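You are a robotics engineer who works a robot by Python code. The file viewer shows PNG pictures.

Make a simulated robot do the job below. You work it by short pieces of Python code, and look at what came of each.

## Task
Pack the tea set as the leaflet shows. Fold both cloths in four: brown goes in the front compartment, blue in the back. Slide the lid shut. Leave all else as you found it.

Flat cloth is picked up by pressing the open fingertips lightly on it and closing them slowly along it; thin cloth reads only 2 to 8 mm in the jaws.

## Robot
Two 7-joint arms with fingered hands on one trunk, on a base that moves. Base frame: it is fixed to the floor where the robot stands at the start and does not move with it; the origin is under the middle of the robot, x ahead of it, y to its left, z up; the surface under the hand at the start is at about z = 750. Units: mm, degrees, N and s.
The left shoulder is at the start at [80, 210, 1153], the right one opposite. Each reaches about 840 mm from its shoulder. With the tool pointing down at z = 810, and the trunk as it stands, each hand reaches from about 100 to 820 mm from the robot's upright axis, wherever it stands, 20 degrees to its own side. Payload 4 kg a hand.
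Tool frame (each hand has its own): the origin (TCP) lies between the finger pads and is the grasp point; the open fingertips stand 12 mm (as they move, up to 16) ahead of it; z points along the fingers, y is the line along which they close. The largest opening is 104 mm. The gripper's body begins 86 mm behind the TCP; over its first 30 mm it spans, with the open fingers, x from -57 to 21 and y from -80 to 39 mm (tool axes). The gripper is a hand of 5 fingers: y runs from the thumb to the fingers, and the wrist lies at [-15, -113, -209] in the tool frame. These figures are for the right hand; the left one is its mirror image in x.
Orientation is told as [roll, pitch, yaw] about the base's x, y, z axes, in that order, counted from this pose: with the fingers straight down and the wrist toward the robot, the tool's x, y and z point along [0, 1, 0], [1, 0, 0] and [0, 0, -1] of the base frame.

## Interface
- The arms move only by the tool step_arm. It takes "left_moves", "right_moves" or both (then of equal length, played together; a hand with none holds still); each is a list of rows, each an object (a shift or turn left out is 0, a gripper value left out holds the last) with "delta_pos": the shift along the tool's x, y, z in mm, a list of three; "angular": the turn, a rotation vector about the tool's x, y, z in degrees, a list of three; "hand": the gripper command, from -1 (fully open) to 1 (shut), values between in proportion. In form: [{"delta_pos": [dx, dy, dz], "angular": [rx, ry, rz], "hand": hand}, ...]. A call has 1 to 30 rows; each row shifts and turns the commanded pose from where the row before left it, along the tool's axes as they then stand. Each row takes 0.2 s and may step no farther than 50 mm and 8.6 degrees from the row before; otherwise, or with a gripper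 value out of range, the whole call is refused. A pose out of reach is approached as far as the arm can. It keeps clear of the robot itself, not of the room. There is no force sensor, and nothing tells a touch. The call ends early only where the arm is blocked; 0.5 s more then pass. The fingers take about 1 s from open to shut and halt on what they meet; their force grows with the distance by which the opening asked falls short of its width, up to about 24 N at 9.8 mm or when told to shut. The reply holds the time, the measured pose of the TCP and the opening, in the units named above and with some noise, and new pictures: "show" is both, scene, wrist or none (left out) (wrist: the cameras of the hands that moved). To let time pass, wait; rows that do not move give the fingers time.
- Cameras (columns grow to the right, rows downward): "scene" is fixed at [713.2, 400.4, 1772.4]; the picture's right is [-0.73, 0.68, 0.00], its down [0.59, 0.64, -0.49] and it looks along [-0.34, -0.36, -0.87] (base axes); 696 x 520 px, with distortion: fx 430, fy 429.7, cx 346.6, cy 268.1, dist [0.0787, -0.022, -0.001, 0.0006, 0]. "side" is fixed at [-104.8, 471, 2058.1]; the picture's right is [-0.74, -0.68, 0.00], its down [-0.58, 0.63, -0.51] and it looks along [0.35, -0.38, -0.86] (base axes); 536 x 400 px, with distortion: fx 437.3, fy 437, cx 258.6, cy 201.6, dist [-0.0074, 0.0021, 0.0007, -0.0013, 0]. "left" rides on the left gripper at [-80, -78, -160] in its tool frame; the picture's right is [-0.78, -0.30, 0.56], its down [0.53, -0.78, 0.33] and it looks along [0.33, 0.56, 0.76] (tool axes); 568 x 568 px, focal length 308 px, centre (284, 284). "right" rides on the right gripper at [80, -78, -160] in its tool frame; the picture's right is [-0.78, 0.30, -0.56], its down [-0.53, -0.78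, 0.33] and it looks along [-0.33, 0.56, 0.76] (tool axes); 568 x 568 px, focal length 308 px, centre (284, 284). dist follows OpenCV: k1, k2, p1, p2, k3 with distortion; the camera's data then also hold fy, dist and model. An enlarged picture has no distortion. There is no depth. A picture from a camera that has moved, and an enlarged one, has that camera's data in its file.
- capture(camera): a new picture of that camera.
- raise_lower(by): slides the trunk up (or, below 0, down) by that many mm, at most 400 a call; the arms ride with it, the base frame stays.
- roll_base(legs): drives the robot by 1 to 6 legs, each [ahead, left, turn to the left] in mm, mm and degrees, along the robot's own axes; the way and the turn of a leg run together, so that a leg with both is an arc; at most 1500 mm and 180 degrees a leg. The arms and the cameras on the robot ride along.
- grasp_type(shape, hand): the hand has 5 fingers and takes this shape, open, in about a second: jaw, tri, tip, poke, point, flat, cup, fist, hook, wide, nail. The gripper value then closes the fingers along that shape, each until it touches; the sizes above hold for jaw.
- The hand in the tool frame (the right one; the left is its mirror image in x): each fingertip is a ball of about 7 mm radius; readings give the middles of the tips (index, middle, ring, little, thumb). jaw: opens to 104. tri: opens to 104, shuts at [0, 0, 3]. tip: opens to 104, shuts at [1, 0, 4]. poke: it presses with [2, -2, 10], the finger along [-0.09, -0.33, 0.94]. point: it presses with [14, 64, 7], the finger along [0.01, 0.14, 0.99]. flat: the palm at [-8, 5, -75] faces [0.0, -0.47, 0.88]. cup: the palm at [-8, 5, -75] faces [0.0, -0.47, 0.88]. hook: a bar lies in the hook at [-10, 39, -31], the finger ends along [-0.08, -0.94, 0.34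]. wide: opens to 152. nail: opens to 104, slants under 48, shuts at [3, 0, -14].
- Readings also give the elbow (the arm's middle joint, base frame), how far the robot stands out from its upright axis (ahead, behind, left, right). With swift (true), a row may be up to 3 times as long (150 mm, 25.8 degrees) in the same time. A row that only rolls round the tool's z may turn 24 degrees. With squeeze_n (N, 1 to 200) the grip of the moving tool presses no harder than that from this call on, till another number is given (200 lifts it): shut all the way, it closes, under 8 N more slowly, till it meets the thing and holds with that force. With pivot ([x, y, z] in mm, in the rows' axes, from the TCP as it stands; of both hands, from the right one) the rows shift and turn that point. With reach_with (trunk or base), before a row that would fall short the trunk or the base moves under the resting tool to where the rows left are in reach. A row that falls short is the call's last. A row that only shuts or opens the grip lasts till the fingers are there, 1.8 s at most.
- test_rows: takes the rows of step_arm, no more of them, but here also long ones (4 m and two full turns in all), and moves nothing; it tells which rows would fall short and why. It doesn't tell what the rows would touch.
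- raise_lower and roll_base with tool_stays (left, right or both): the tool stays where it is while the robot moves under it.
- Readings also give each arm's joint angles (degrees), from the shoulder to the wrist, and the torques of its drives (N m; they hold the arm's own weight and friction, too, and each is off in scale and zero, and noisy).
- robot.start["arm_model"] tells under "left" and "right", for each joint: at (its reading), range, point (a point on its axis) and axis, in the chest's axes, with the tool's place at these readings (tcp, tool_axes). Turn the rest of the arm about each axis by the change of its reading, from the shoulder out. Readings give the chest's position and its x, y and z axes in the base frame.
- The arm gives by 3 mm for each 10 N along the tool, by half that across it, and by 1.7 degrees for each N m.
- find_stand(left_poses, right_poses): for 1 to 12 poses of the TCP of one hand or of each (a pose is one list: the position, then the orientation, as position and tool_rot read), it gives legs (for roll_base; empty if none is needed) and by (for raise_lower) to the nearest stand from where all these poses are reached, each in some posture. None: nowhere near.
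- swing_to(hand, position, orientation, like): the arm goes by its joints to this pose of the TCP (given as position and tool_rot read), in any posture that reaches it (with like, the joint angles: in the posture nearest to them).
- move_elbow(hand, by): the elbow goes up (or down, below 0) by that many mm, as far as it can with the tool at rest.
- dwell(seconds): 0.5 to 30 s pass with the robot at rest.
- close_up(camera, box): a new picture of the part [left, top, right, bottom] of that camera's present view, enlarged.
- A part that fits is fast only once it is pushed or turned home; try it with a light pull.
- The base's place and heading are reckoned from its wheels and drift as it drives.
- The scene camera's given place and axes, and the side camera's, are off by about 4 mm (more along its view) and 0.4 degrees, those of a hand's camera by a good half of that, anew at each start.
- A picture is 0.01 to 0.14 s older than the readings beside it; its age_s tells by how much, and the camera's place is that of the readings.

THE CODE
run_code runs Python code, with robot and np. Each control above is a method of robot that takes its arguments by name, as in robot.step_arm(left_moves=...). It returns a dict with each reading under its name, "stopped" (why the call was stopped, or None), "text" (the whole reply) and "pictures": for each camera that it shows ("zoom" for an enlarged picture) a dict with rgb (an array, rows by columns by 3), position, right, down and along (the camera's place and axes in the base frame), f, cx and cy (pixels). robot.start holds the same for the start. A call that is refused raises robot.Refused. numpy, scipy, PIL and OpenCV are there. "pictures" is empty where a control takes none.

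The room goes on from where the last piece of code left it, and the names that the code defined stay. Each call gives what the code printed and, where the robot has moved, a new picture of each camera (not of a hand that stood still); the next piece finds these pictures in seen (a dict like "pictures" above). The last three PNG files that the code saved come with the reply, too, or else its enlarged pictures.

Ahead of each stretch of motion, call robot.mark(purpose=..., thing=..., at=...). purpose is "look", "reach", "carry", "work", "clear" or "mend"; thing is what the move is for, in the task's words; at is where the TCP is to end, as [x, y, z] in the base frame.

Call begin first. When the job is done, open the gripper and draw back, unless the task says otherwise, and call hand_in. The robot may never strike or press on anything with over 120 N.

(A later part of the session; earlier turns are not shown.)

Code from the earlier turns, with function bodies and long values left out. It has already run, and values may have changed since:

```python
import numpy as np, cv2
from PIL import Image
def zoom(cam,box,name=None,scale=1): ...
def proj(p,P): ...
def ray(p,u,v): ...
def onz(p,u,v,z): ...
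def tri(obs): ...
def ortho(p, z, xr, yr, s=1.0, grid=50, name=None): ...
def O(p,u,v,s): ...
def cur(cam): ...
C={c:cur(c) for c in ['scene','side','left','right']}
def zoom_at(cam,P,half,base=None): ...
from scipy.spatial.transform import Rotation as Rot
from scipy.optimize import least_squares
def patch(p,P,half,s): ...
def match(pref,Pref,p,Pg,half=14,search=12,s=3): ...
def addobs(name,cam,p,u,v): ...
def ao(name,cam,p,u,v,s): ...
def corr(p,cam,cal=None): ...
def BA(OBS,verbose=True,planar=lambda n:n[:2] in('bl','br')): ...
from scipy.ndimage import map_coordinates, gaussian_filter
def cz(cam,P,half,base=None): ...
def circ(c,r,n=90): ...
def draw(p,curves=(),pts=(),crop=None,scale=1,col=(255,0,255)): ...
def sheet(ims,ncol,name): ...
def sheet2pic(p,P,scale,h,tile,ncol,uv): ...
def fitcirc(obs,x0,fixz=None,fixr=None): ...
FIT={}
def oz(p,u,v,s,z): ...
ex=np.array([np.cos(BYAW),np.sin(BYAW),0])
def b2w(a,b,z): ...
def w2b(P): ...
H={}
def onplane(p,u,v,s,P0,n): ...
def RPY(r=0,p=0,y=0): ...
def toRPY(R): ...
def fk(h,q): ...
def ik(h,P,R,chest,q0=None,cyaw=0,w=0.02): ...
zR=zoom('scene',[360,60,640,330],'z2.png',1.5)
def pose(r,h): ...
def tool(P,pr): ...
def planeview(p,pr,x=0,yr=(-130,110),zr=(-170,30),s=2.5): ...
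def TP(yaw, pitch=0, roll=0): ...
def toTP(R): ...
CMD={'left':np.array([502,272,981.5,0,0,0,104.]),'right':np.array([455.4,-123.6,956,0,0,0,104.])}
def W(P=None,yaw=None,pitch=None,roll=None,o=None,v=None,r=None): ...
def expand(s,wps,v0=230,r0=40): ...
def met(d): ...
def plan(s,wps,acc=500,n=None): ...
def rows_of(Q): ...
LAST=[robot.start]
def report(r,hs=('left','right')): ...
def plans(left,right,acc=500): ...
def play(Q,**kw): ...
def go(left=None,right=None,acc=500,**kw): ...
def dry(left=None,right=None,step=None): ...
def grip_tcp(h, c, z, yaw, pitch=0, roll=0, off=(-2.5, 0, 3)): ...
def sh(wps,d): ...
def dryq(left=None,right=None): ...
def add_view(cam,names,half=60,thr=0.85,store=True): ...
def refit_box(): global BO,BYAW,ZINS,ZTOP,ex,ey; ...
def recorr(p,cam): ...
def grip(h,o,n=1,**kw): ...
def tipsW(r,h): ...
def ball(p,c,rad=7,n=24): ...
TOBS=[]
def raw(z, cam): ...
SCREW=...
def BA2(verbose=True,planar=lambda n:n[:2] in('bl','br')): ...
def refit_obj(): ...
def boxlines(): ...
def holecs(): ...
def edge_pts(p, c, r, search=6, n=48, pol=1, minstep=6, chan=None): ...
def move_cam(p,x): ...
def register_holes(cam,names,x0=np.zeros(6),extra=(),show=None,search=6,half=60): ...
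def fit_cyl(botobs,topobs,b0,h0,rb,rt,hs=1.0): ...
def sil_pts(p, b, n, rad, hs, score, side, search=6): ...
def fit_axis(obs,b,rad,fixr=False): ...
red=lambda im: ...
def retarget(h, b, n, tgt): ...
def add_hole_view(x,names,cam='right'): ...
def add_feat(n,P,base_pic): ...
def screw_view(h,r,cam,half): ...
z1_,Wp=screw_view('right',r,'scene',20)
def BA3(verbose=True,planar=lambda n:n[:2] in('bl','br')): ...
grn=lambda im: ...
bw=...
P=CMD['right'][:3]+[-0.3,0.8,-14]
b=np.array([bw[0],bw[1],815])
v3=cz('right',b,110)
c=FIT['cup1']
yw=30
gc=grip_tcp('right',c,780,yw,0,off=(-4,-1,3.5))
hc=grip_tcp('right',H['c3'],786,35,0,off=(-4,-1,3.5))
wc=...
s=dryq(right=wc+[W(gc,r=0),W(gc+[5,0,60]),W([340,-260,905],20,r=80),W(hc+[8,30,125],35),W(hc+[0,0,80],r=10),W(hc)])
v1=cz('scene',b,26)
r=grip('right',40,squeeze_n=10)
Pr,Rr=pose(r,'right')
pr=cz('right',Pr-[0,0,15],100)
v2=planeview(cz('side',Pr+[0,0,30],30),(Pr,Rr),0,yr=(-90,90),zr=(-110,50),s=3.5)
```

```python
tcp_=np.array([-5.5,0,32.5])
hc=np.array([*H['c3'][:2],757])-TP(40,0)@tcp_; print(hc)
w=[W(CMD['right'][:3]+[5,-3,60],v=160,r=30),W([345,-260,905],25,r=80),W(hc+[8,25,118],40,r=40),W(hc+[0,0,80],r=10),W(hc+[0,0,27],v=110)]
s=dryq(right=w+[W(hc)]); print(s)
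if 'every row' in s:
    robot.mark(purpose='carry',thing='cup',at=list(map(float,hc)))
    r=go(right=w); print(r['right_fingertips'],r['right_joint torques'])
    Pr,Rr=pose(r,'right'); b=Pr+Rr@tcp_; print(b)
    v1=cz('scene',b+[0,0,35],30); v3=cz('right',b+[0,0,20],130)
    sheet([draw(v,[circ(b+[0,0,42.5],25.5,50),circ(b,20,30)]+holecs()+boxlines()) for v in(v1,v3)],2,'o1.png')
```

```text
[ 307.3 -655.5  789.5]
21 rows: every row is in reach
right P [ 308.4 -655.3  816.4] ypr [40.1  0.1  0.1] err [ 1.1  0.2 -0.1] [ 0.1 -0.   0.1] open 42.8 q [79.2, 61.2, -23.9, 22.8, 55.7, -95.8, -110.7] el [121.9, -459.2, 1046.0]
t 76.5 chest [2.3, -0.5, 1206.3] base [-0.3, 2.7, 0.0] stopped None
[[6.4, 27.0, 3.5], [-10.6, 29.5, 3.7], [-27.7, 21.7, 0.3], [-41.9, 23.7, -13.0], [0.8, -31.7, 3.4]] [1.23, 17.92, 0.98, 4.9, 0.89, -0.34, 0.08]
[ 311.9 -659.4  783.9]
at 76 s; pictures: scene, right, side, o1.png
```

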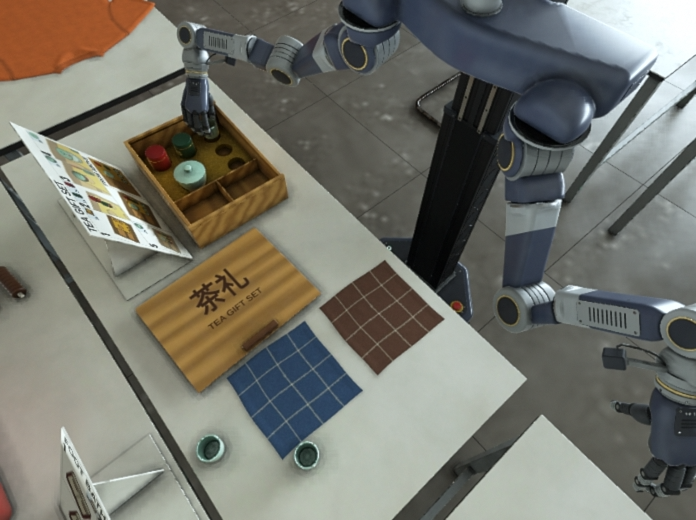

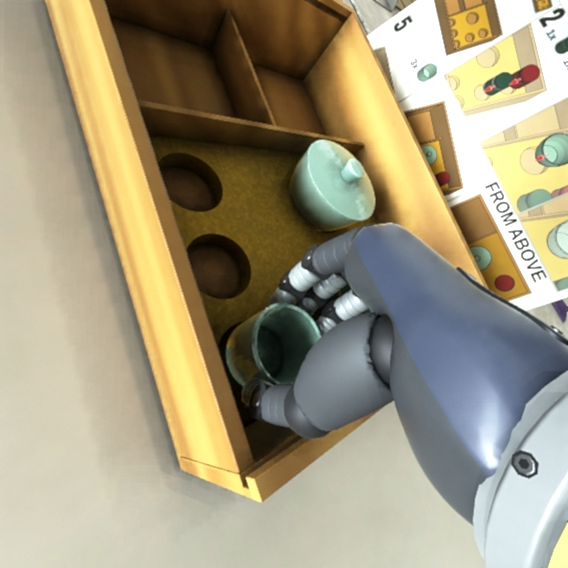

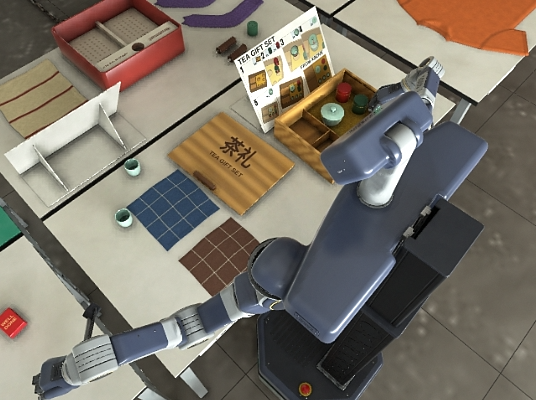

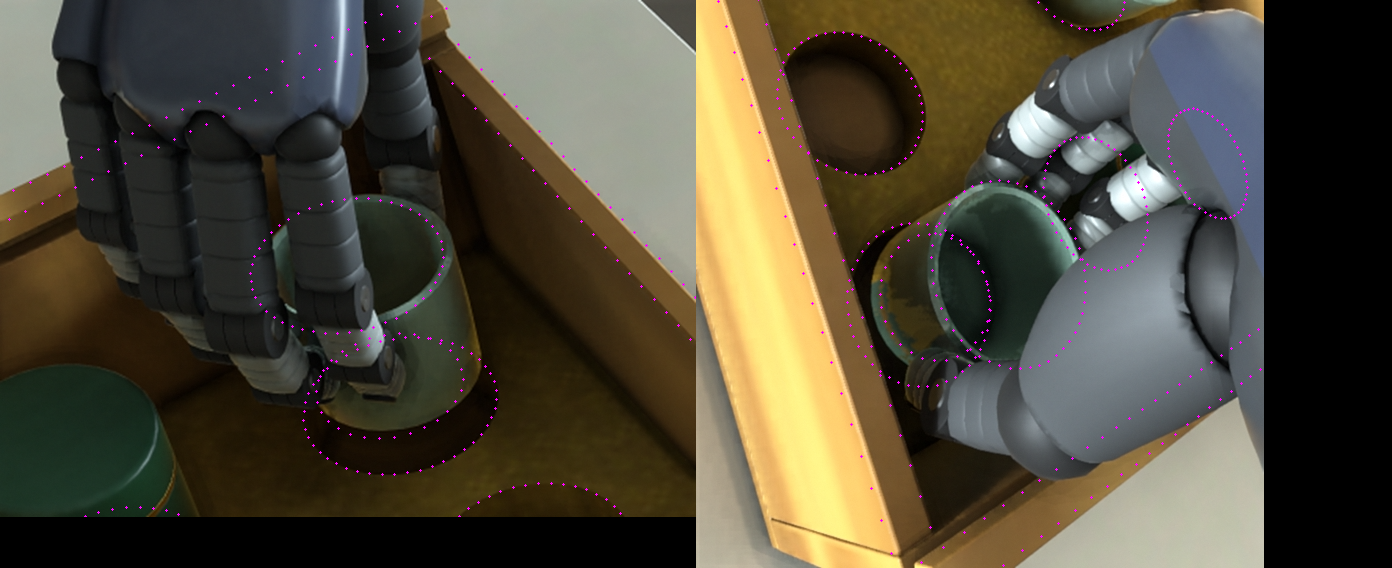

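```python
zg=zoom_at('right',b2w(-147.7,-186,ZTOP-8),45,corr(cur('right'),'right')); zgp=(zg,pose(r,'right'))
Image.fromarray(cv2.resize(draw(corr(zg,'right'),pts=[b2w(-147.7,-191,ZTOP)]),None,fx=1.6,fy=1.6,interpolation=cv2.INTER_CUBIC)).save('g1.png')
xg=register_holes('right',['c1','c2'],half=50,search=4)
P=CMD['right'][:3]+[0.2,-1.0,0]
r=go(right=[W(P+[0,0,-15],v=40)]); print(r['right_joint torques'],r['right_fingertips'])
if (pose(r,'right')[0]-CMD['right'][:3])[2]<2:
    r=go(right=[W(P+[0,0,-26.5],v=40)]); print(r['right_joint torques'],r['right_fingertips'])
b=np.array([*H['c3'][:2],757])
v1=cz('scene',b+[0,0,45],30); v3=cz('right',b+[0,0,30],130)
sheet([draw(v,[circ(b+[0,0,42.5],25.5,50)]+holecs()) for v in(v1,v3)],2,'o1.png')
```

```text
camera shift [-0.9  0.5 -0.4] turn [0.06, 0.07, -0.04] median res 0.1840165879510831 {'c1': 41, 'c2': 41}
right P [ 309.5 -656.6  802.9] ypr [40.1  0.1  0.2] err [ 2.  -0.1  1.4] [0.2 0.1 0.1] open 42.8 q [78.0, 62.1, -23.7, 18.2, 55.6, -93.4, -113.1] el [123.1, -461.5, 1051.5]
t 77.3 chest [2.5, -0.6, 1206.3] base [-0.3, 2.7, 0.0] stopped None
[0.63, 18.07, 1.0, 4.96, 0.91, -0.3, 0.01] [[6.4, 27.0, 3.5], [-10.6, 29.5, 3.7], [-27.7, 21.7, 0.3], [-41.9, 23.7, -13.0], [0.8, -31.4, 3.0]]
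right P [ 308.5 -656.3  790.6] ypr [40.1  0.1  0.2] err [1.  0.2 0.6] [0.2 0.1 0.1] open 42.8 q [77.4, 62.7, -23.5, 14.7, 55.6, -91.5, -115.2] el [129.0, -461.1, 1053.1]
t 78.0 chest [2.5, -0.6, 1206.3] base [-0.3, 2.7, 0.0] stopped None
[0.73, 18.72, 0.98, 4.96, 0.91, -0.32, 0.02] [[6.4, 27.0, 3.5], [-10.6, 29.5, 3.7], [-27.7, 21.7, 0.3], [-41.9, 23.7, -13.0], [0.8, -31.4, 3.0]]
at 78 s; pictures: scene, right, side, g1.png, o1.png
```

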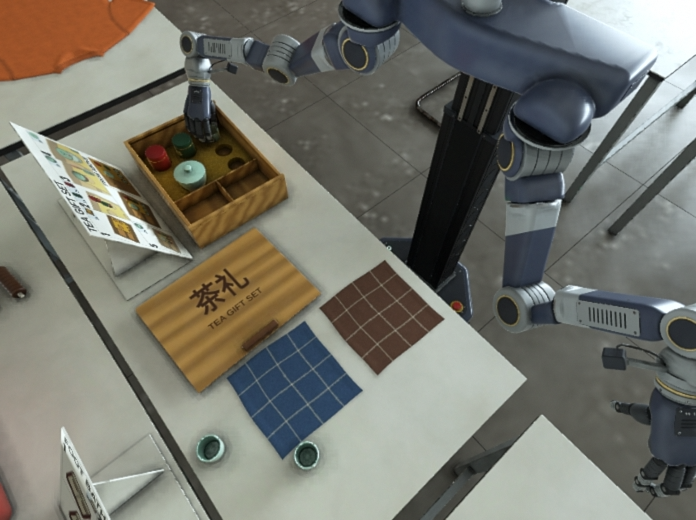

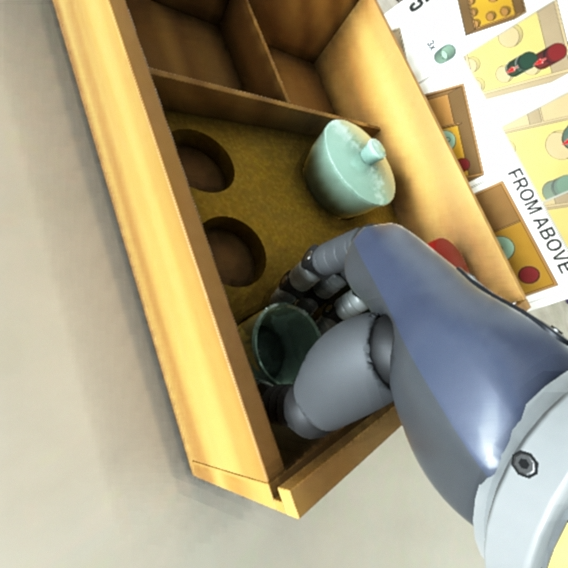

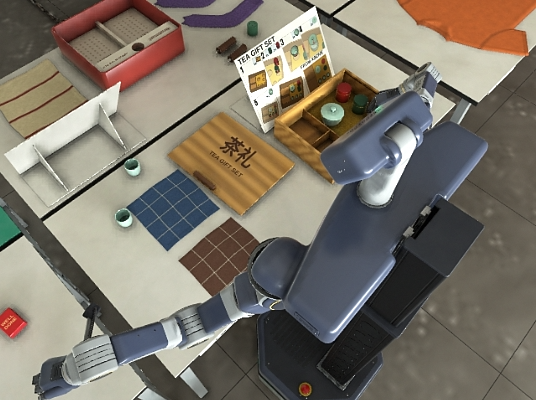

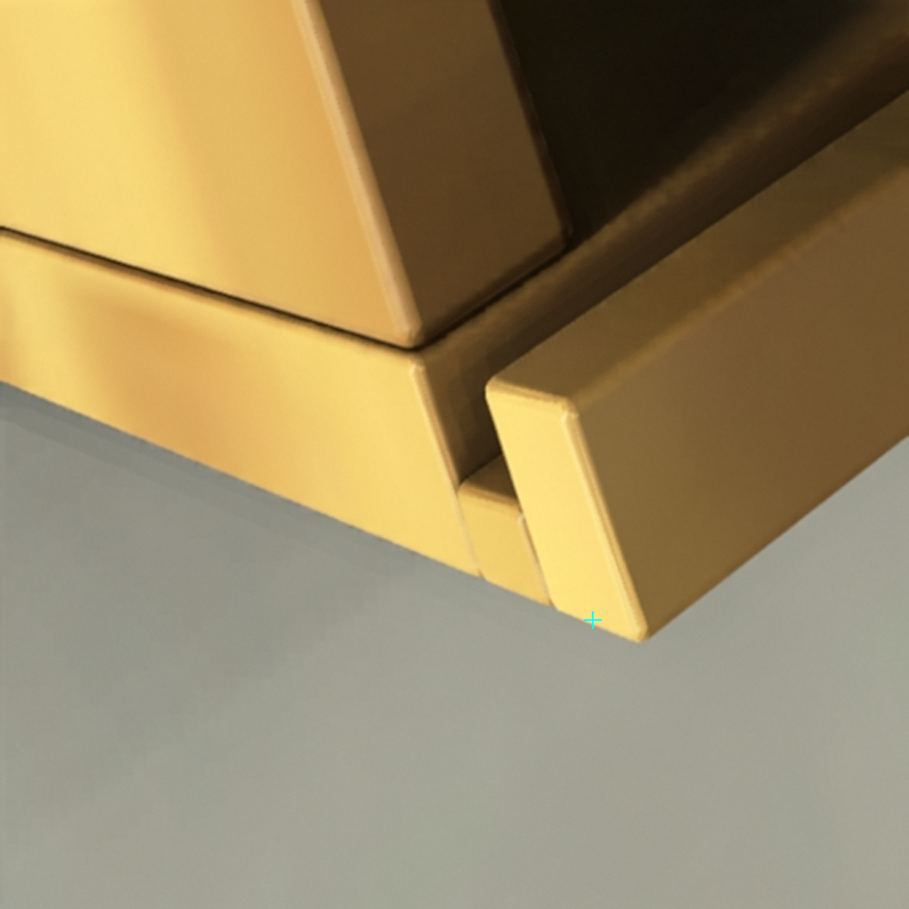

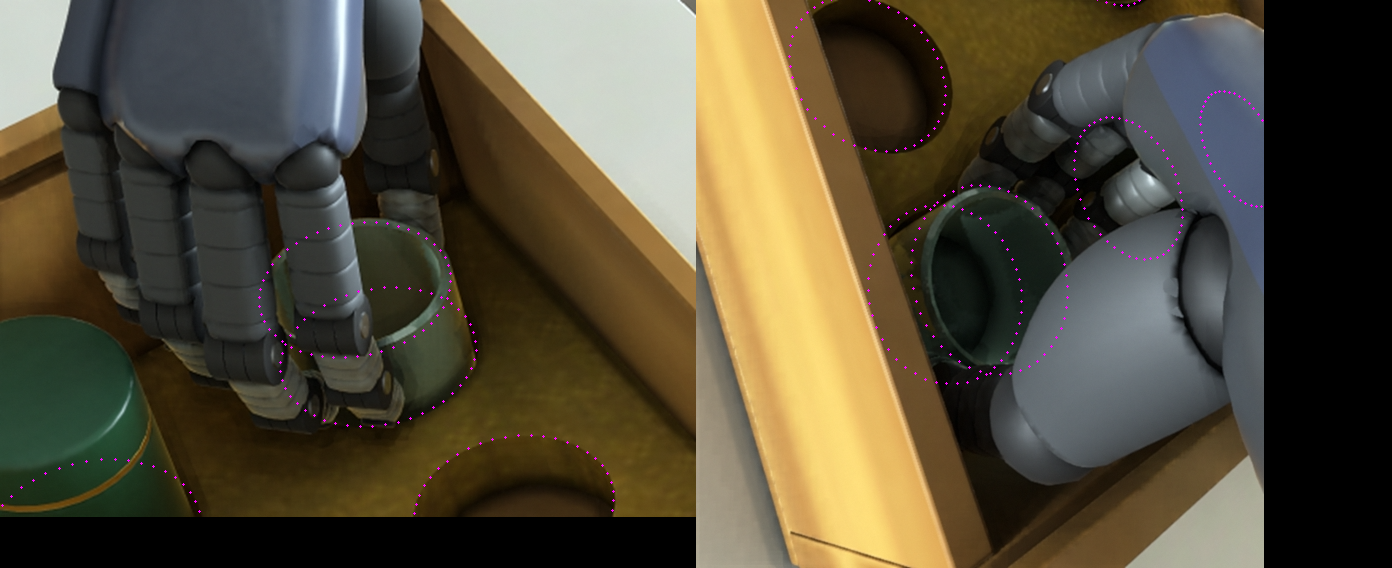

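```python
cg=move_cam(corr(zg,'right'),xg); F0=b2w(-147.7,0,0)
for n,uv in dict(outer_top=(645,641),inner_top=(578,404),lip_bottom=(486,381),groove_floor_inner=(415,350),groove_back_bottom=(458,487),groove_back_top=(519,514),outer_groove_bot=(481,577),outer_groove_top=(552,607)).items():
    print(n,w2b(onplane(cg,*uv,1.6,F0,ex)))
P=CMD['right'][:3].copy()
robot.mark(purpose='clear',thing='cup',at=list(map(float,P+[10,15,115])))
r=grip('right',56)
r=go(right=[W(P+[1,1,30],v=90,r=10),W(P+[3,3,80],v=160,r=25),W(P+[45,60,115],30)])
def cup_paths(c,hole,yw,hy=40):
    gc=grip_tcp('right',c,780.5,yw,0,off=(-4.5,-0.5,3.5)); hc=np.array([*hole[:2],757])-TP(hy,0)@tcp_
    mid=np.array([480,-200,905.])
    return gc,hc,[W(mid,(yw+hy)/2,o=70,r=150),W(gc+[-10,-10,80],yw,o=76,r=35),W(gc+[0,0,30],v=150)],[W(gc+[-5,-5,60],v=160,r=30),W(mid+[0,0,5],(yw+hy)/2,r=150),W(hc+[12,25,118],hy,r=40),W(hc+[0,0,80],r=10),W(hc+[0,0,27],v=110)]
for d in([130,70,0],[140,90,0],[150,70,0],[130,110,-20]):
    for n,hn,yw in(('cup2','c2',32),('cup3','c1',14)):
        gc,hc,w1,w2=cup_paths(FIT[n],H[hn],yw)
        print(d,n,dryq(right=sh(w1+[W(gc,r=0)]+w2+[W(hc)],d)))
```

```text
outer_top [-147.7 -191.7  853.2]
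inner_top [-147.7 -182.9  854.1]
lip_bottom [-147.7 -183.1  846.4]
groove_floor_inner [-147.7 -182.7  840.4]
groove_back_bottom [-147.7 -188.2  840.4]
groove_back_top [-147.7 -188.4  845.5]
outer_groove_bot [-147.7 -191.8  839.8]
outer_groove_top [-147.7 -191.9  845.8]
right P [ 308.7 -656.3  790.2] ypr [40.1  0.1  0.1] err [1.2 0.2 0.2] [ 0.1 -0.   0.1] open 56.3 q [77.3, 62.7, -23.5, 14.5, 55.6, -91.4, -115.3] el [128.3, -466.8, 1053.9]
t 79.3 chest [2.4, -0.4, 1206.3] base [-0.3, 2.7, 0.0] stopped None
right [[5.8, 34.9, 4.2], [-10.9, 35.5, 3.4], [-28.2, 34.8, -0.3], [-43.3, 37.3, -11.9], [-0.2, -36.6, 2.5]]
right P [ 353.1 -597.5  904.4] ypr [29.9 -0.3 -0.2] err [ 0.6 -1.  -0.6] [-0.3  0.2 -0.1] open 55.5 q [79.7, 50.9, -22.6, 60.2, 56.4, -103.5, -78.4] el [112.8, -426.5, 1007.5]
t 81.1 chest [2.0, -0.3, 1208.3] base [-0.3, 2.7, 0.0] stopped None
[130, 70, 0] cup2 48 rows: every row is in reach
[130, 70, 0] cup3 44 rows: every row is in reach
[140, 90, 0] cup2 47 rows: every row is in reach
[140, 90, 0] cup3 44 rows: every row is in reach
[150, 70, 0] cup2 48 rows: right hand would fall short: row 24, 25, 26, 27, 28 (row 24: joint 1, 6 at its end (1 is at the shoulder); short by 23.0 mm and 0.0 degrees; another posture of the arm reaches the last pose; with reach_with the robot looks for a p
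[150, 70, 0] cup3 44 rows: every row is in reach
[130, 110, -20] cup2 47 rows: every row is in reach
[130, 110, -20] cup3 43 rows: every row is in reach
at 81 s; pictures: scene, right, side
```

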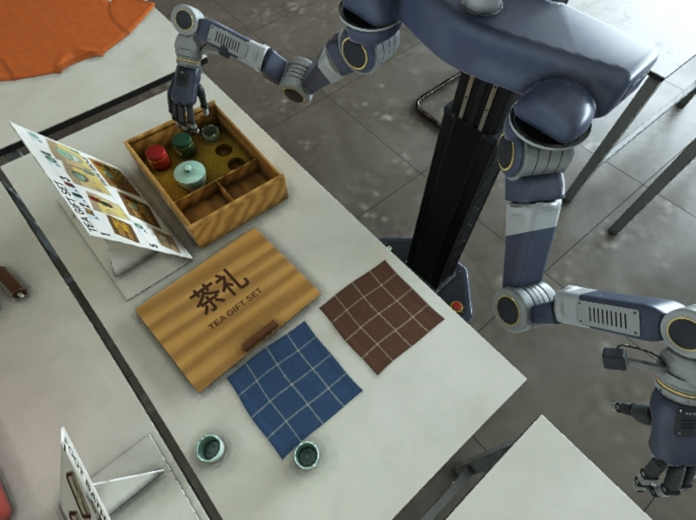

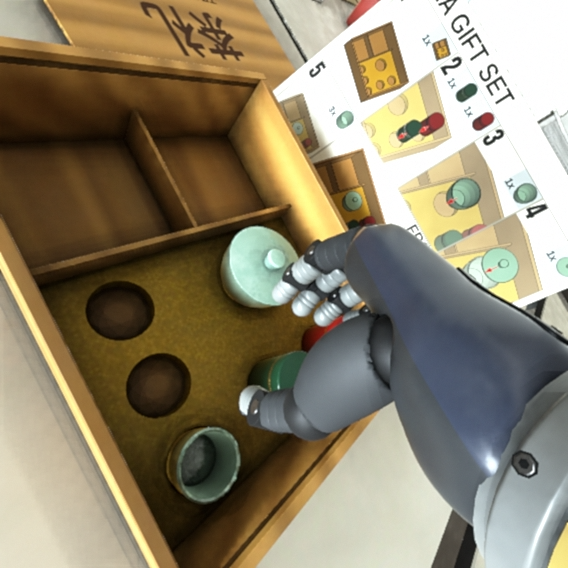

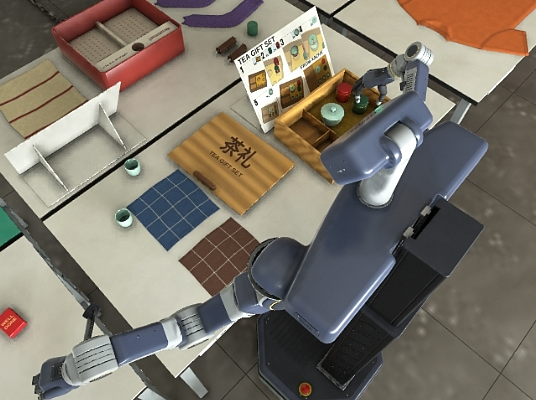

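```python
cR=corr(zR,'scene'); c0=cR['position']
def az(uv): d=ray(*O(cR,*uv,1.5)); return d[:2]/np.linalg.norm(d[:2])
a1=az((300,420)); 
for uv in((440,400),(420,330),(470,300)):
    a2=az(uv)
    # c0+t1*a1=(x,-w), c0+t2*a2=(x,w)
    t=np.linalg.solve([[a1[0],-a2[0]],[a1[1],a2[1]]],[0,-2*c0[1]]); print((c0[:2]+t[0]*a1))
print('table edge',onz(cR,*O(cR,250,574,1.5)[1:],751),onz(cR,*O(cR,105,440,1.5)[1:],751))
for d in([110,70,0],[120,75,0]):
    for n,hn,yw in(('cup2','c2',32),('cup3','c1',14)):
        gc,hc,w1,w2=cup_paths(FIT[n],H[hn],yw)
        print(d,n,dryq(right=sh(w1+[W(gc,r=0)]+w2+[W(hc)],d)))
```

```text
[-54.5 -73.7]
[-14.6 -49.1]
[-47. -69.]
table edge [185.   60.3 751. ] [ 178.3 -148.3  751. ]
[110, 70, 0] cup2 48 rows: every row is in reach
[110, 70, 0] cup3 44 rows: right hand would fall short: row 14 (row 14: joint 4 at its end (1 is at the shoulder); short by 23.0 mm and 0.0 degrees; another posture of the arm reaches the last pose; with reach_with the robot looks for a place from which the
[120, 75, 0] cup2 47 rows: every row is in reach
[120, 75, 0] cup3 44 rows: every row is in reach
at 81 s; pictures: scene, side
```

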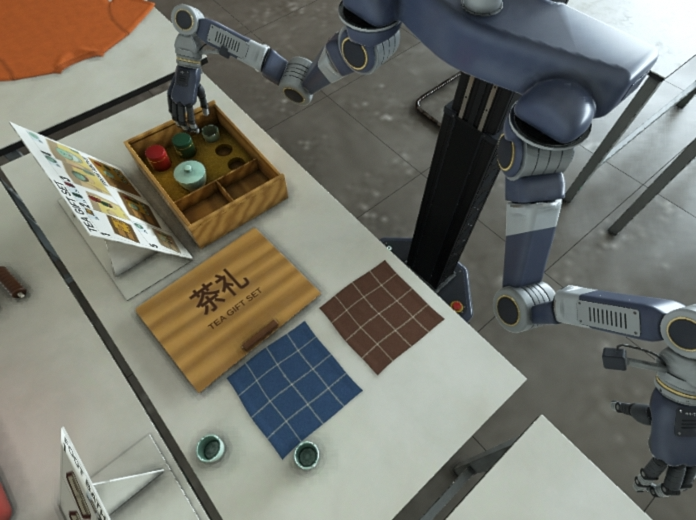

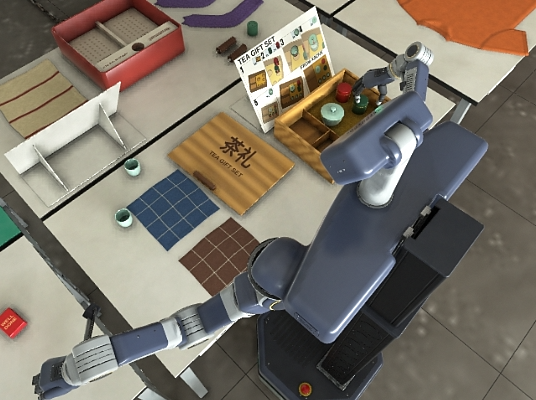

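```python
DR=[np.eye(3),np.zeros(3)]
def pose(r,h): return DR[0]@np.array(r[h+'_position'],float)+DR[1],DR[0]@RPY(*r[h+'_tool_rot'])
def fixpic(p,cam):
    if cam in('left','right'):
        p=dict(p); p['position']=DR[0]@p['position']+DR[1]
        for k in('right','down','along'): p[k]=DR[0]@p[k]
    return p
def cur(cam): return fixpic(robot.capture(camera=cam)['pictures'][cam],cam)
def zoom(cam,box,name=None,scale=1):
    p=fixpic(robot.close_up(camera=cam,box=box)['pictures']['zoom'],cam)
    if name:
        im=Image.fromarray(p['rgb'])
        if scale!=1: im=im.resize((int(im.width*scale),int(im.height*scale)),Image.LANCZOS)
        im.save(name)
    return p
PC=np.mean([SCREW[k] for k in 'ABCD'],0); PU=SCREW['B']-SCREW['A']; PU/=np.linalg.norm(PU); PV=SCREW['C']-SCREW['B']; PV/=np.linalg.norm(PV)
def plate_patch(p,pr,h,hu,hv0,hv1,s=5):
    m=np.array([1,1,1] if h=='right' else [-1,1,1])
    V,U=np.meshgrid(np.arange(hv0,hv1+1e-6,1/s),np.arange(-hu,hu+1e-6,1/s),indexing='ij')
    Wp=pr[0]+((PC+U[...,None]*PU+V[...,None]*PV)*m)@pr[1].T
    uv=proj(p,Wp).astype(np.float32); g=cv2.remap(cv2.cvtColor(p['rgb'],cv2.COLOR_RGB2GRAY).astype(np.float32),uv[...,0],uv[...,1],cv2.INTER_CUBIC)
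    g=np.log(g+10); return np.clip(gaussian_filter(g,1)-gaussian_filter(g,10),-0.4,0.4)
pg=[t for t in TOBS if t[2] is z1_][0][5]
PLT=plate_patch(corr(z1_,'scene'),pg,'right',15,-7,18.5)
def plate_obs(r,h,cam,sr=14,s=5):
    pr=pose(r,h); m=np.array([1,1,1] if h=='right' else [-1,1,1]); c=pr[0]+pr[1]@(PC*m)
    b=corr(C[cam],cam); n=pr[1]@(np.cross(PU,PV)*m); n*=np.sign(n[2]); d=b['position']-c
    u,v=proj(b,c); hh,ww=b['rgb'].shape[:2]
    if n@d/np.linalg.norm(d)<0.3 or not(10<u<ww-10 and 10<v<hh-10): return None
    z=cz(cam,c,{'scene':26,'side':21}[cam],b)
    Rm=cv2.matchTemplate(plate_patch(z,pr,h,15+sr,-7-sr,18.5+sr),PLT,cv2.TM_CCOEFF_NORMED); i,j=np.unravel_index(Rm.argmax(),Rm.shape)
    du,dv=j/s-sr,i/s-sr; q=pr[0]+pr[1]@((PC+du*PU+dv*PV)*m)
    print(h,cam,'plate off',round(du,1),round(dv,1),'score',round(float(Rm[i,j]),2))
    return (z,*proj(z,q),c) if Rm[i,j]>0.5 else None
def plates(r): return [o for o in(plate_obs(r,h,c) for h in('left','right') for c in('scene','side')) if o]
_=plates(r)
def drive(legs,**kw):
    r0=LAST[0]; r=robot.roll_base(legs=legs,**kw); LAST[0]=r
    if not kw:
        a,b=r0['robot x, y, heading'],r['robot x, y, heading']; Rz=Rot.from_euler('z',b[2]-a[2],degrees=True).as_matrix()
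        pa,pb=DR[0]@[a[0],a[1],0]+DR[1],DR[0]@[b[0],b[1],0]+DR[1]
        for h in CMD: CMD[h][:3]=Rz@(CMD[h][:3]-pa)+pb; CMD[h][3]+=b[2]-a[2]
    report(r); return r
gc,hc,w1,w2=cup_paths(FIT['cup2'],H['c2'],32)
robot.mark(purpose='reach',thing='cup',at=list(map(float,gc)))
r=drive([[135,80,0]])
po=plates(r)
```

```text
code61:22: RuntimeWarning: invalid value encountered in log
  g=np.log(g+10); return np.clip(gaussian_filter(g,1)-gaussian_filter(g,10),-0.4,0.4)
left side plate off -14.0 -14.0 score 0.0
right scene plate off 0.2 -0.4 score 0.92
right side plate off -0.2 0.4 score 0.81
left P [ 446.1  707.2 1022.5] ypr [48.  -0.1 -0.1] err [-3.8  1.8  2.5] [-0.1 -0.   0. ] open 104.2 q [54.7, 47.5, 17.8, 95.6, 0.7, -107.0, -22.5] el [344.5, 455.0, 992.2]
right P [ 487.2 -518.8  904.9] ypr [29.9 -0.   0.1] err [-5.2  2.3 -0.1] [ 0.1  0.  -0.1] open 55.5 q [79.6, 51.1, -22.5, 59.7, 56.6, -103.6, -78.6] el [242.7, -350.3, 1005.4]
t 83.1 chest [136.6, 78.4, 1207.5] base [139.6, 78.1, -0.0] stopped None
right scene plate off -1.6 2.4 score 0.91
right side plate off -3.4 4.4 score 0.81
at 83 s; pictures: scene, right, left, side, 465_zoom.png, 467_zoom.png, 468_zoom.png
```

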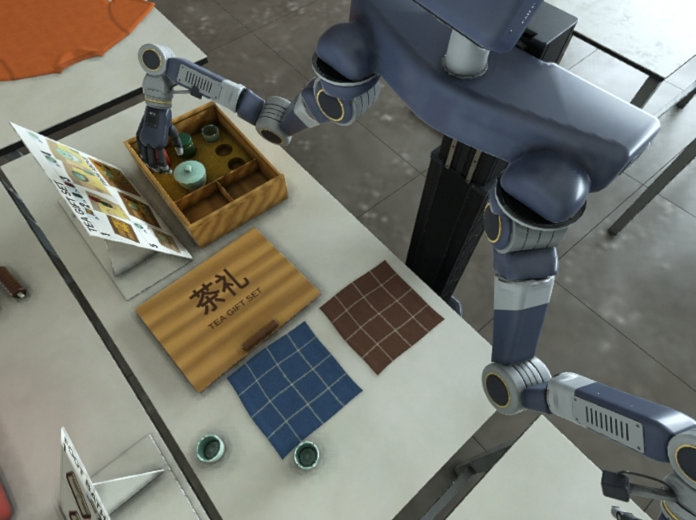

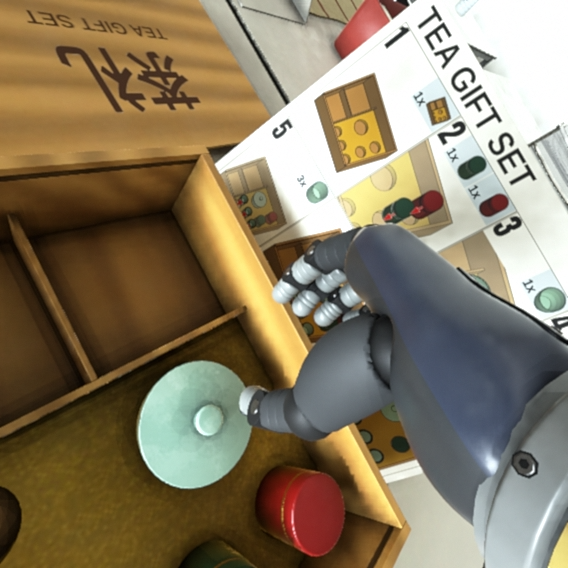

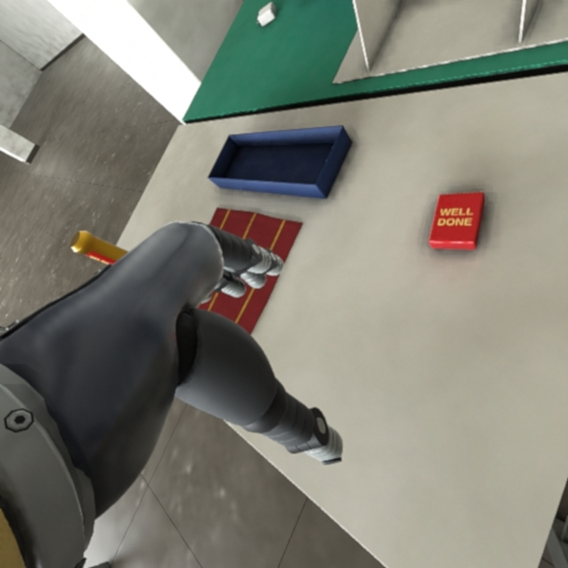

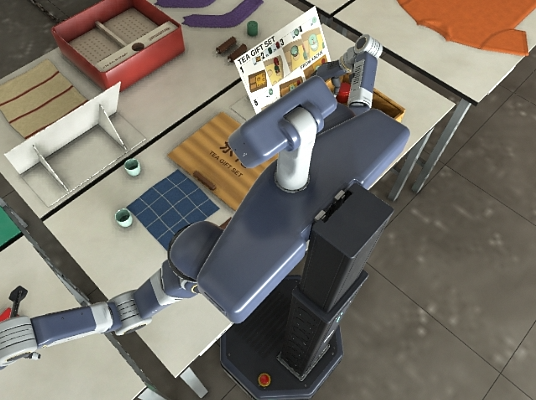

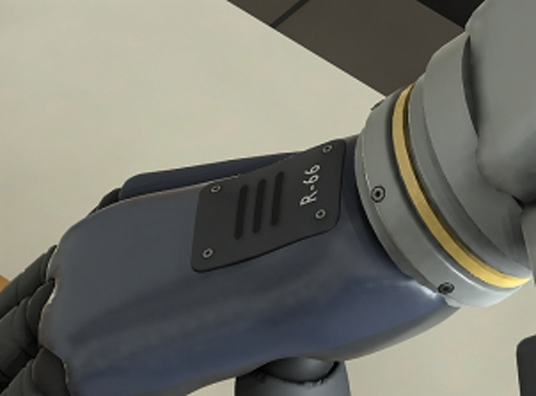

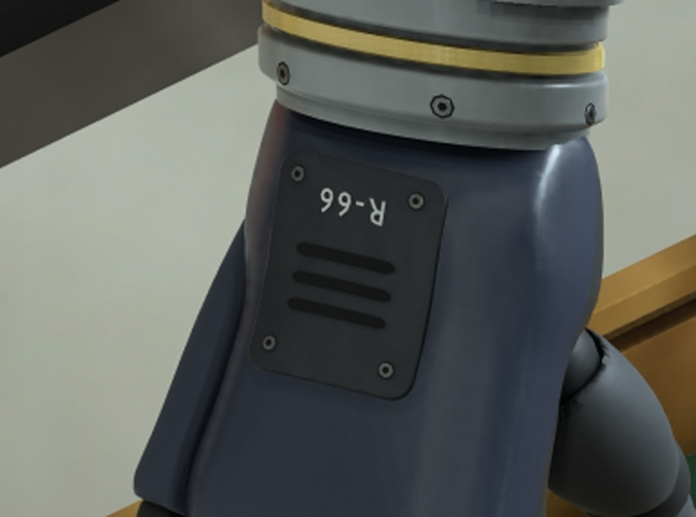

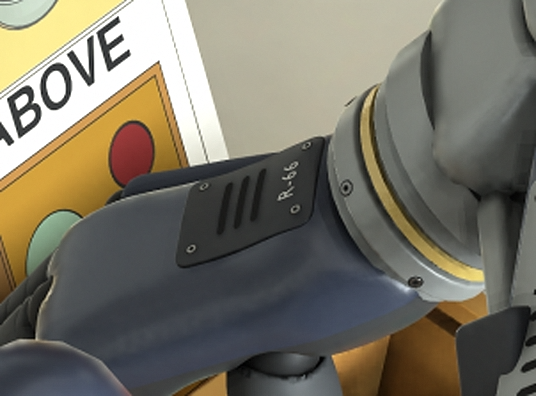

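```python
DOBS=[]  # (picture,u,v,point in the reading frame) since the last drive
def add_dobs(po):
    for z,u,v,c in po: DOBS.append((z,u,v,DR[0].T@(c-DR[1])))
HOBS=[]  # (hand picture in the reading frame,u,v,true point)
def solve_drift(ys=0.3):
    cen=np.array([*LAST[0]['robot x, y, heading'][:2],0]); a0=np.degrees(np.arctan2(DR[0][1,0],DR[0][0,0]))
    def T(x):
        Rz=Rot.from_euler('z',x[2],degrees=True).as_matrix(); return Rz,cen-Rz@cen+[x[0],x[1],0]
    def f(x):
        Rz,t=T(x); e=[]
        for z,u,v,c in DOBS:
            P=Rz@c+t; e+=list((proj(z,P)-[u,v])*((P-z['position'])@z['along'])/z['f']/0.7)
        for z,u,v,Pt in HOBS:
            P=Rz.T@(Pt-t); e+=list((proj(z,P)-[u,v])*((P-z['position'])@z['along'])/z['f']/1.5)
        return np.array(e+[x[0]/30,x[1]/30,(x[2]-YAW0[0])/ys])
    s=least_squares(f,[0,0,a0],loss='soft_l1'); Rz,t=T(s.x)
    Rn=Rz@DR[0].T
    for h in CMD: CMD[h][:3]=Rz@(DR[0].T@(CMD[h][:3]-DR[1]))+t; CMD[h][3]+=s.x[2]-a0
    DR[0],DR[1]=Rz,t; print('drift',np.round(s.x,2).tolist(),'res',np.round(s.fun,1).tolist())
YAW0=[0.]
def drive(legs,**kw):
    r0=LAST[0]; r=robot.roll_base(legs=legs,**kw); LAST[0]=r
    for h in CMD:
        a,b=pose(r0,h),pose(r,h); CMD[h][:3]+=b[0]-a[0]
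        if h not in str(kw.get('tool_stays','')) and kw.get('tool_stays')!='both': CMD[h][3]+=r['robot x, y, heading'][2]-r0['robot x, y, heading'][2]
    DOBS.clear(); HOBS.clear(); YAW0[0]=np.degrees(np.arctan2(DR[0][1,0],DR[0][0,0]))
    report(r); return r
CMD['left'][:3]=[445.3,707.2,1020.5]; CMD['right'][:3]=[486.9,-518.3,905.1]
add_dobs(po); solve_drift()
s=dryq(right=w1+[W(gc,r=0)]+w2+[W(hc)]); print(s)
if 'every row' in s:
    r=go(right=w1); po=plates(r); add_dobs(po); solve_drift()
    Pr,Rr=pose(r,'right'); c=FIT['cup2']
    pr=cz('right',Pr-[0,0,25],100)
    sheet([draw(pr,[circ([*c[:2],793.5],25.5,50),circ([*c[:2],751],20,30)])],1,'o1.png')
```

```text
drift [3.03, 1.43, 0.0] res [-0.1, 0.2, 0.2, 0.2, 0.1, 0.0, 0.0]
47 rows: every row is in reach
right P [696.5 265.2 814. ] ypr [32.1 -0.  -0.2] err [ 1.6 -2.5 -0. ] [-0.2 -0.1  0.1] open 76.7 q [-21.2, 53.4, -49.3, 46.3, 21.0, -54.2, 27.9] el [436.6, -62.6, 1021.5]
t 88.4 chest [137.6, 82.5, 1208.8] base [139.6, 78.1, -0.0] stopped None
right scene plate off 0.4 -0.2 score 0.95
right side plate off -0.4 0.8 score 0.79
drift [2.98, 1.49, 0.01] res [-0.1, 0.3, 0.1, 0.2, -0.4, 0.2, 0.4, 0.4, 0.1, 0.0, 0.0]
at 88 s; pictures: scene, right, side, o1.png
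```

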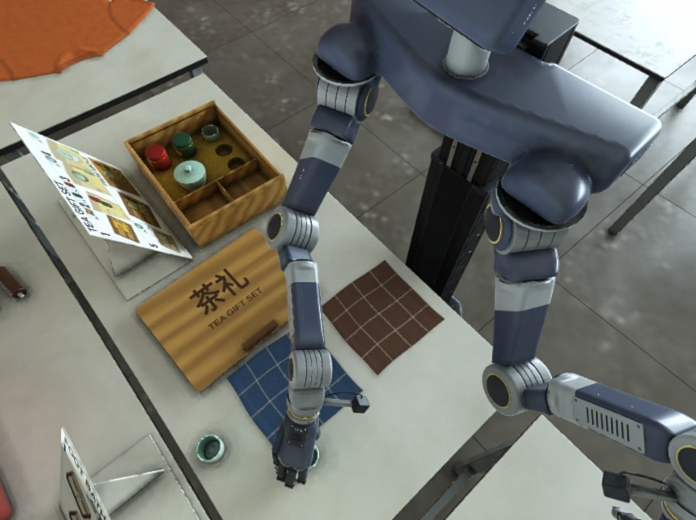

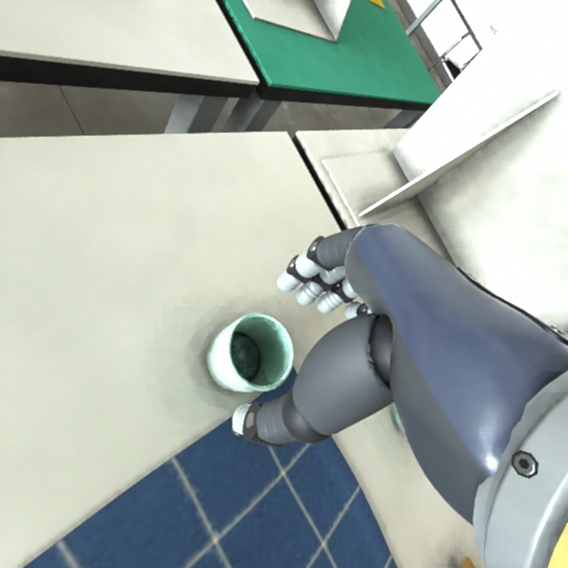

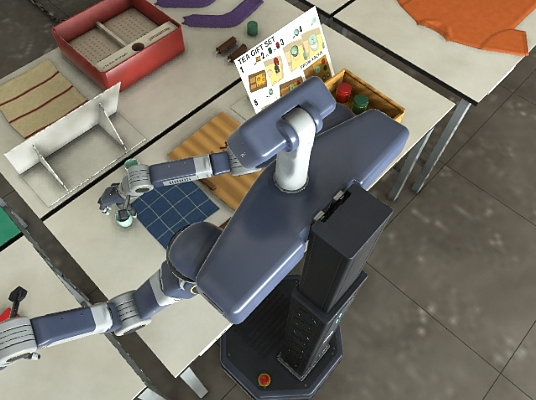

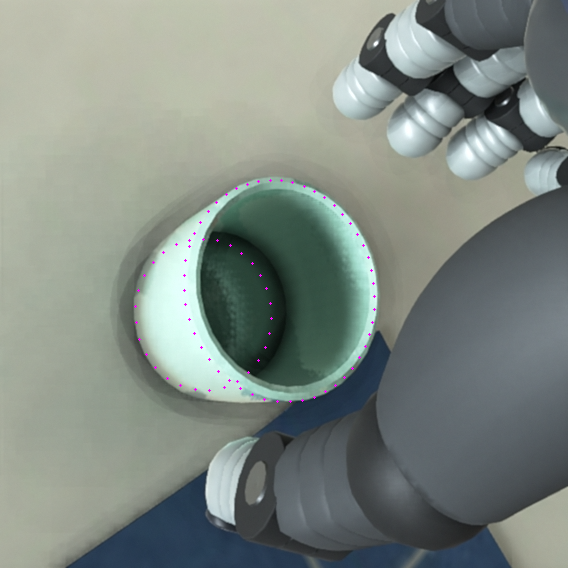

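```python
r=go(right=[W(gc+[-0.3,1.0,0],o=70,v=100)])
r=grip('right',40,squeeze_n=10)
robot.mark(purpose='carry',thing='cup',at=list(map(float,hc)))
r=go(right=w2); print(r['right_fingertips'],r['right_joint torques'])
Pr,Rr=pose(r,'right'); b=Pr+Rr@tcp_; print(b,H['c2'])
v1=cz('scene',b+[0,0,35],30); v3=cz('right',b+[0,0,20],130)
sheet([draw(v,[circ(b+[0,0,42.5],25.5,50),circ(b,20,30)]+holecs()+boxlines()) for v in(v1,v3)],2,'o1.png')
```

```text
right P [695.5 266.6 784.1] ypr [32.1 -0.  -0.2] err [ 0.9 -2.1  0.1] [-0.2 -0.1  0.1] open 68.9 q [-22.9, 52.3, -49.2, 41.4, 20.4, -49.2, 28.0] el [432.6, -56.6, 1014.9]
t 89.4 chest [137.6, 82.6, 1208.8] base [139.6, 78.1, -0.0] stopped None
right P [695.8 266.7 783.6] ypr [32.1 -0.  -0.2] err [ 1.2 -2.  -0.4] [-0.2 -0.1  0.1] open 42.2 q [-23.0, 52.4, -49.1, 41.2, 20.4, -49.1, 28.0] el [431.7, -57.8, 1015.5]
t 90.9 chest [137.7, 82.6, 1208.8] base [139.6, 78.1, -0.0] stopped None
right [[7.5, 27.1, 4.4], [-10.1, 27.7, 4.5], [-27.2, 22.6, -0.2], [-42.3, 24.4, -13.1], [0.2, -29.7, 3.6]]
right P [ 313.6 -583.8  816.7] ypr [40.  -0.3  0. ] err [1.1 0.2 0.2] [-0.2  0.2  0. ] open 42.8 q [98.3, 59.4, -41.0, 30.3, 66.9, -101.5, -117.5] el [164.7, -376.9, 1047.0]
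t 97.3 chest [134.9, 78.7, 1210.1] base [139.6, 78.1, -0.0] stopped None
[[5.7, 26.5, 3.6], [-10.1, 27.7, 4.5], [-27.2, 22.6, -0.2], [-41.6, 22.5, -13.3], [0.1, -31.6, 2.8]] [0.61, 17.04, 1.68, 3.88, 0.9, -0.33, 0.11]
[ 317.  -588.1  784.2] [ 316.  -588.2  775.8   26.4]
at 97 s; pictures: scene, right, side, o1.png
```

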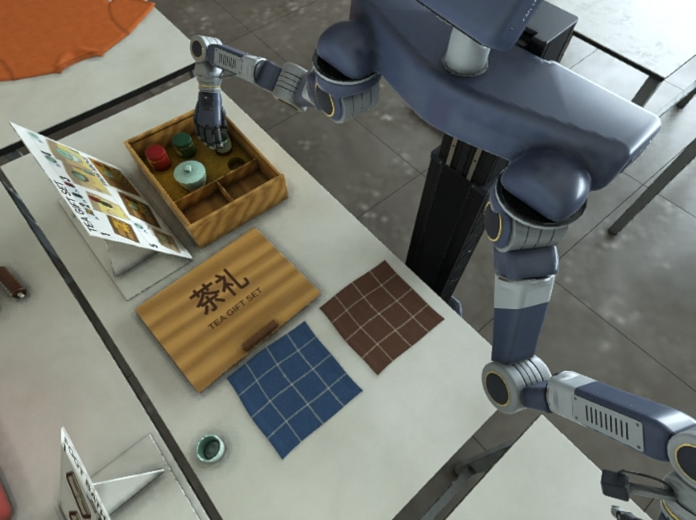

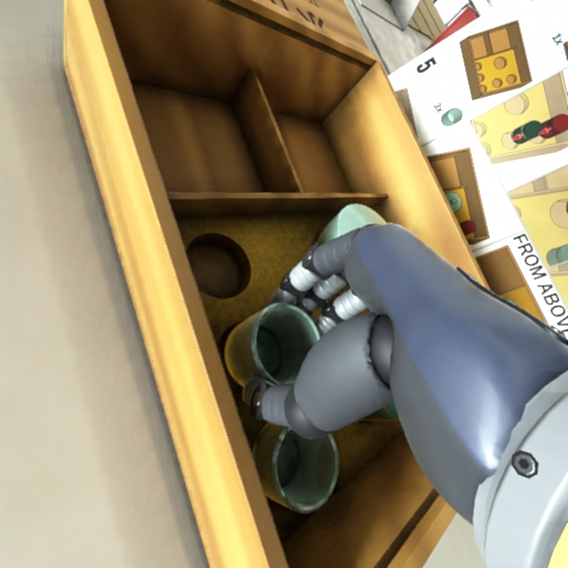

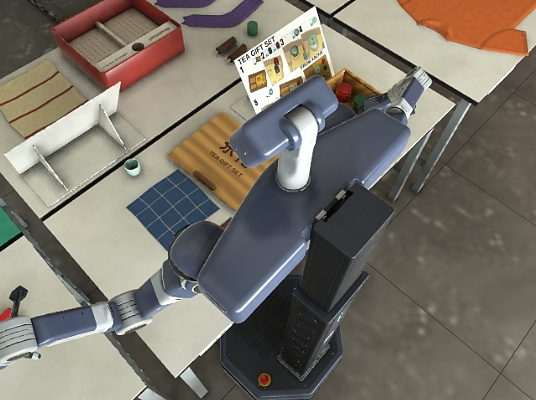

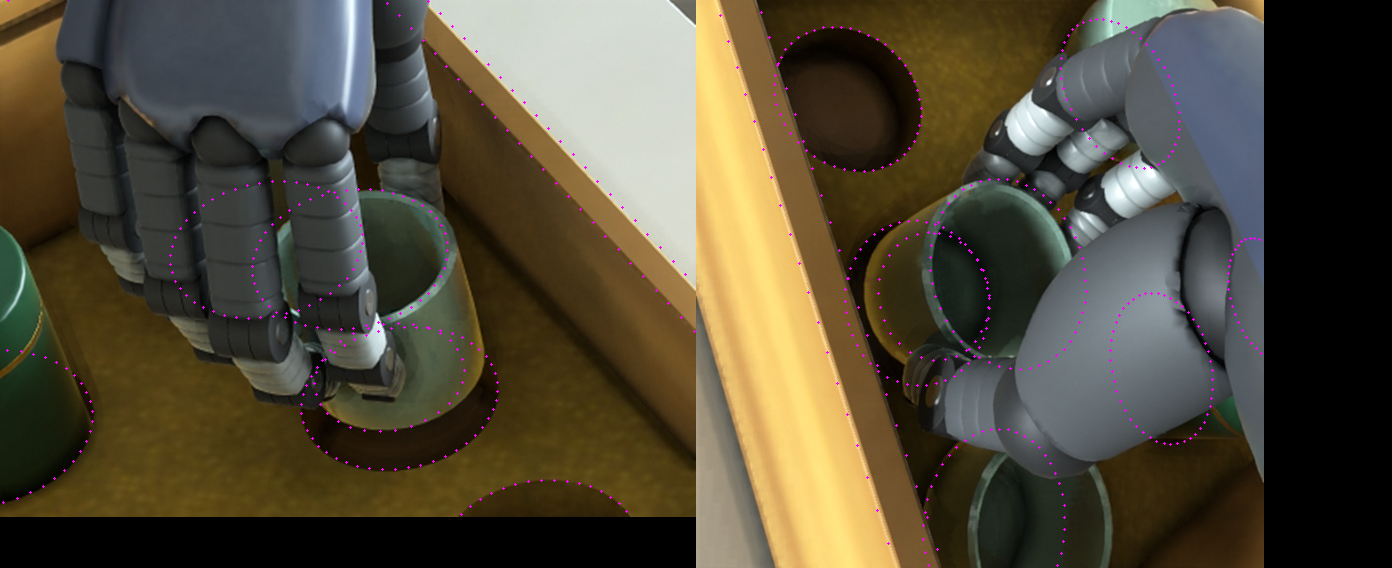

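```python
P=CMD['right'][:3]+[0.6,-1.9,0]
r=go(right=[W(P+[0,0,-5],v=40,r=3),W(P+[0,0,-27],v=40)]); print(r['right_joint torques'],r['right_fingertips'])
ok=(pose(r,'right')[0]-CMD['right'][:3])[2]<2.5
b=np.array([*H['c2'][:2],757])
v1=cz('scene',b+[0,0,45],30); v3=cz('right',b+[0,0,30],130)
ims=[draw(v,[circ(b+[0,0,42.5],25.5,50)]+holecs()) for v in(v1,v3)]
if ok:
    P=CMD['right'][:3].copy()
    robot.mark(purpose='clear',thing='cup',at=list(map(float,P+[3,3,90])))
    r=grip('right',56)
    gc,hc,w1,w2=cup_paths(FIT['cup3'],H['c1'],14)
    w0=[W(P+[1,1,30],v=90,r=10),W(P+[3,3,80],v=160,r=25),W(P+[40,70,118],34,r=60)]
    s=dryq(right=w0+w1+[W(gc,r=0)]+w2+[W(hc)]); print(s)
    if 'every row' in s:
        robot.mark(purpose='reach',thing='cup',at=list(map(float,gc)))
        r=go(right=w0+w1)
        Pr,Rr=pose(r,'right'); c=FIT['cup3']
        ims.append(draw(cz('right',Pr-[0,0,25],100),[circ([*c[:2],793.5],25.5,50),circ([*c[:2],751],20,30)]))
        ims.append(draw(cz('scene',b+[0,0,20],45),holecs()))
sheet(ims,2,'o1.png')
```

```text
right P [ 313.  -587.2  790.2] ypr [39.9 -0.2  0.1] err [-0.1 -1.3  0.7] [-0.1  0.2 -0.1] open 42.8 q [95.8, 60.1, -40.6, 22.4, 66.5, -97.8, -122.4] el [173.4, -381.1, 1046.1]
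t 98.6 chest [136.1, 78.5, 1209.0] base [139.6, 78.1, -0.0] stopped None
[1.43, 16.39, 1.0, 3.82, 0.36, -0.14, -0.07] [[5.7, 26.5, 3.6], [-12.3, 28.5, 4.1], [-27.2, 22.6, -0.2], [-41.6, 22.5, -13.3], [0.1, -31.6, 2.8]]
right P [ 313.1 -587.2  787.6] ypr [39.9 -0.3  0.2] err [-0.  -1.3 -1.9] [-0.   0.4 -0.1] open 55.9 q [95.8, 59.9, -40.7, 22.5, 66.4, -97.6, -122.4] el [175.1, -380.0, 1045.6]
t 100.1 chest [136.4, 78.2, 1210.2] base [139.6, 78.1, -0.0] stopped None
right [[6.7, 35.3, 4.8], [-11.6, 34.6, 4.1], [-27.3, 34.8, -0.1], [-41.9, 39.0, -11.7], [0.5, -36.8, 3.1]]
49 rows: right hand would fall short: row 25, 26, 27, 28 (row 25: joint 1, 6 at its end (1 is at the shoulder); short by 11.0 mm and 0.0 degrees; another posture of the arm reaches the last pose; with reach_with the robot looks for a place
at 100 s; pictures: scene, right, side, o1.png
```

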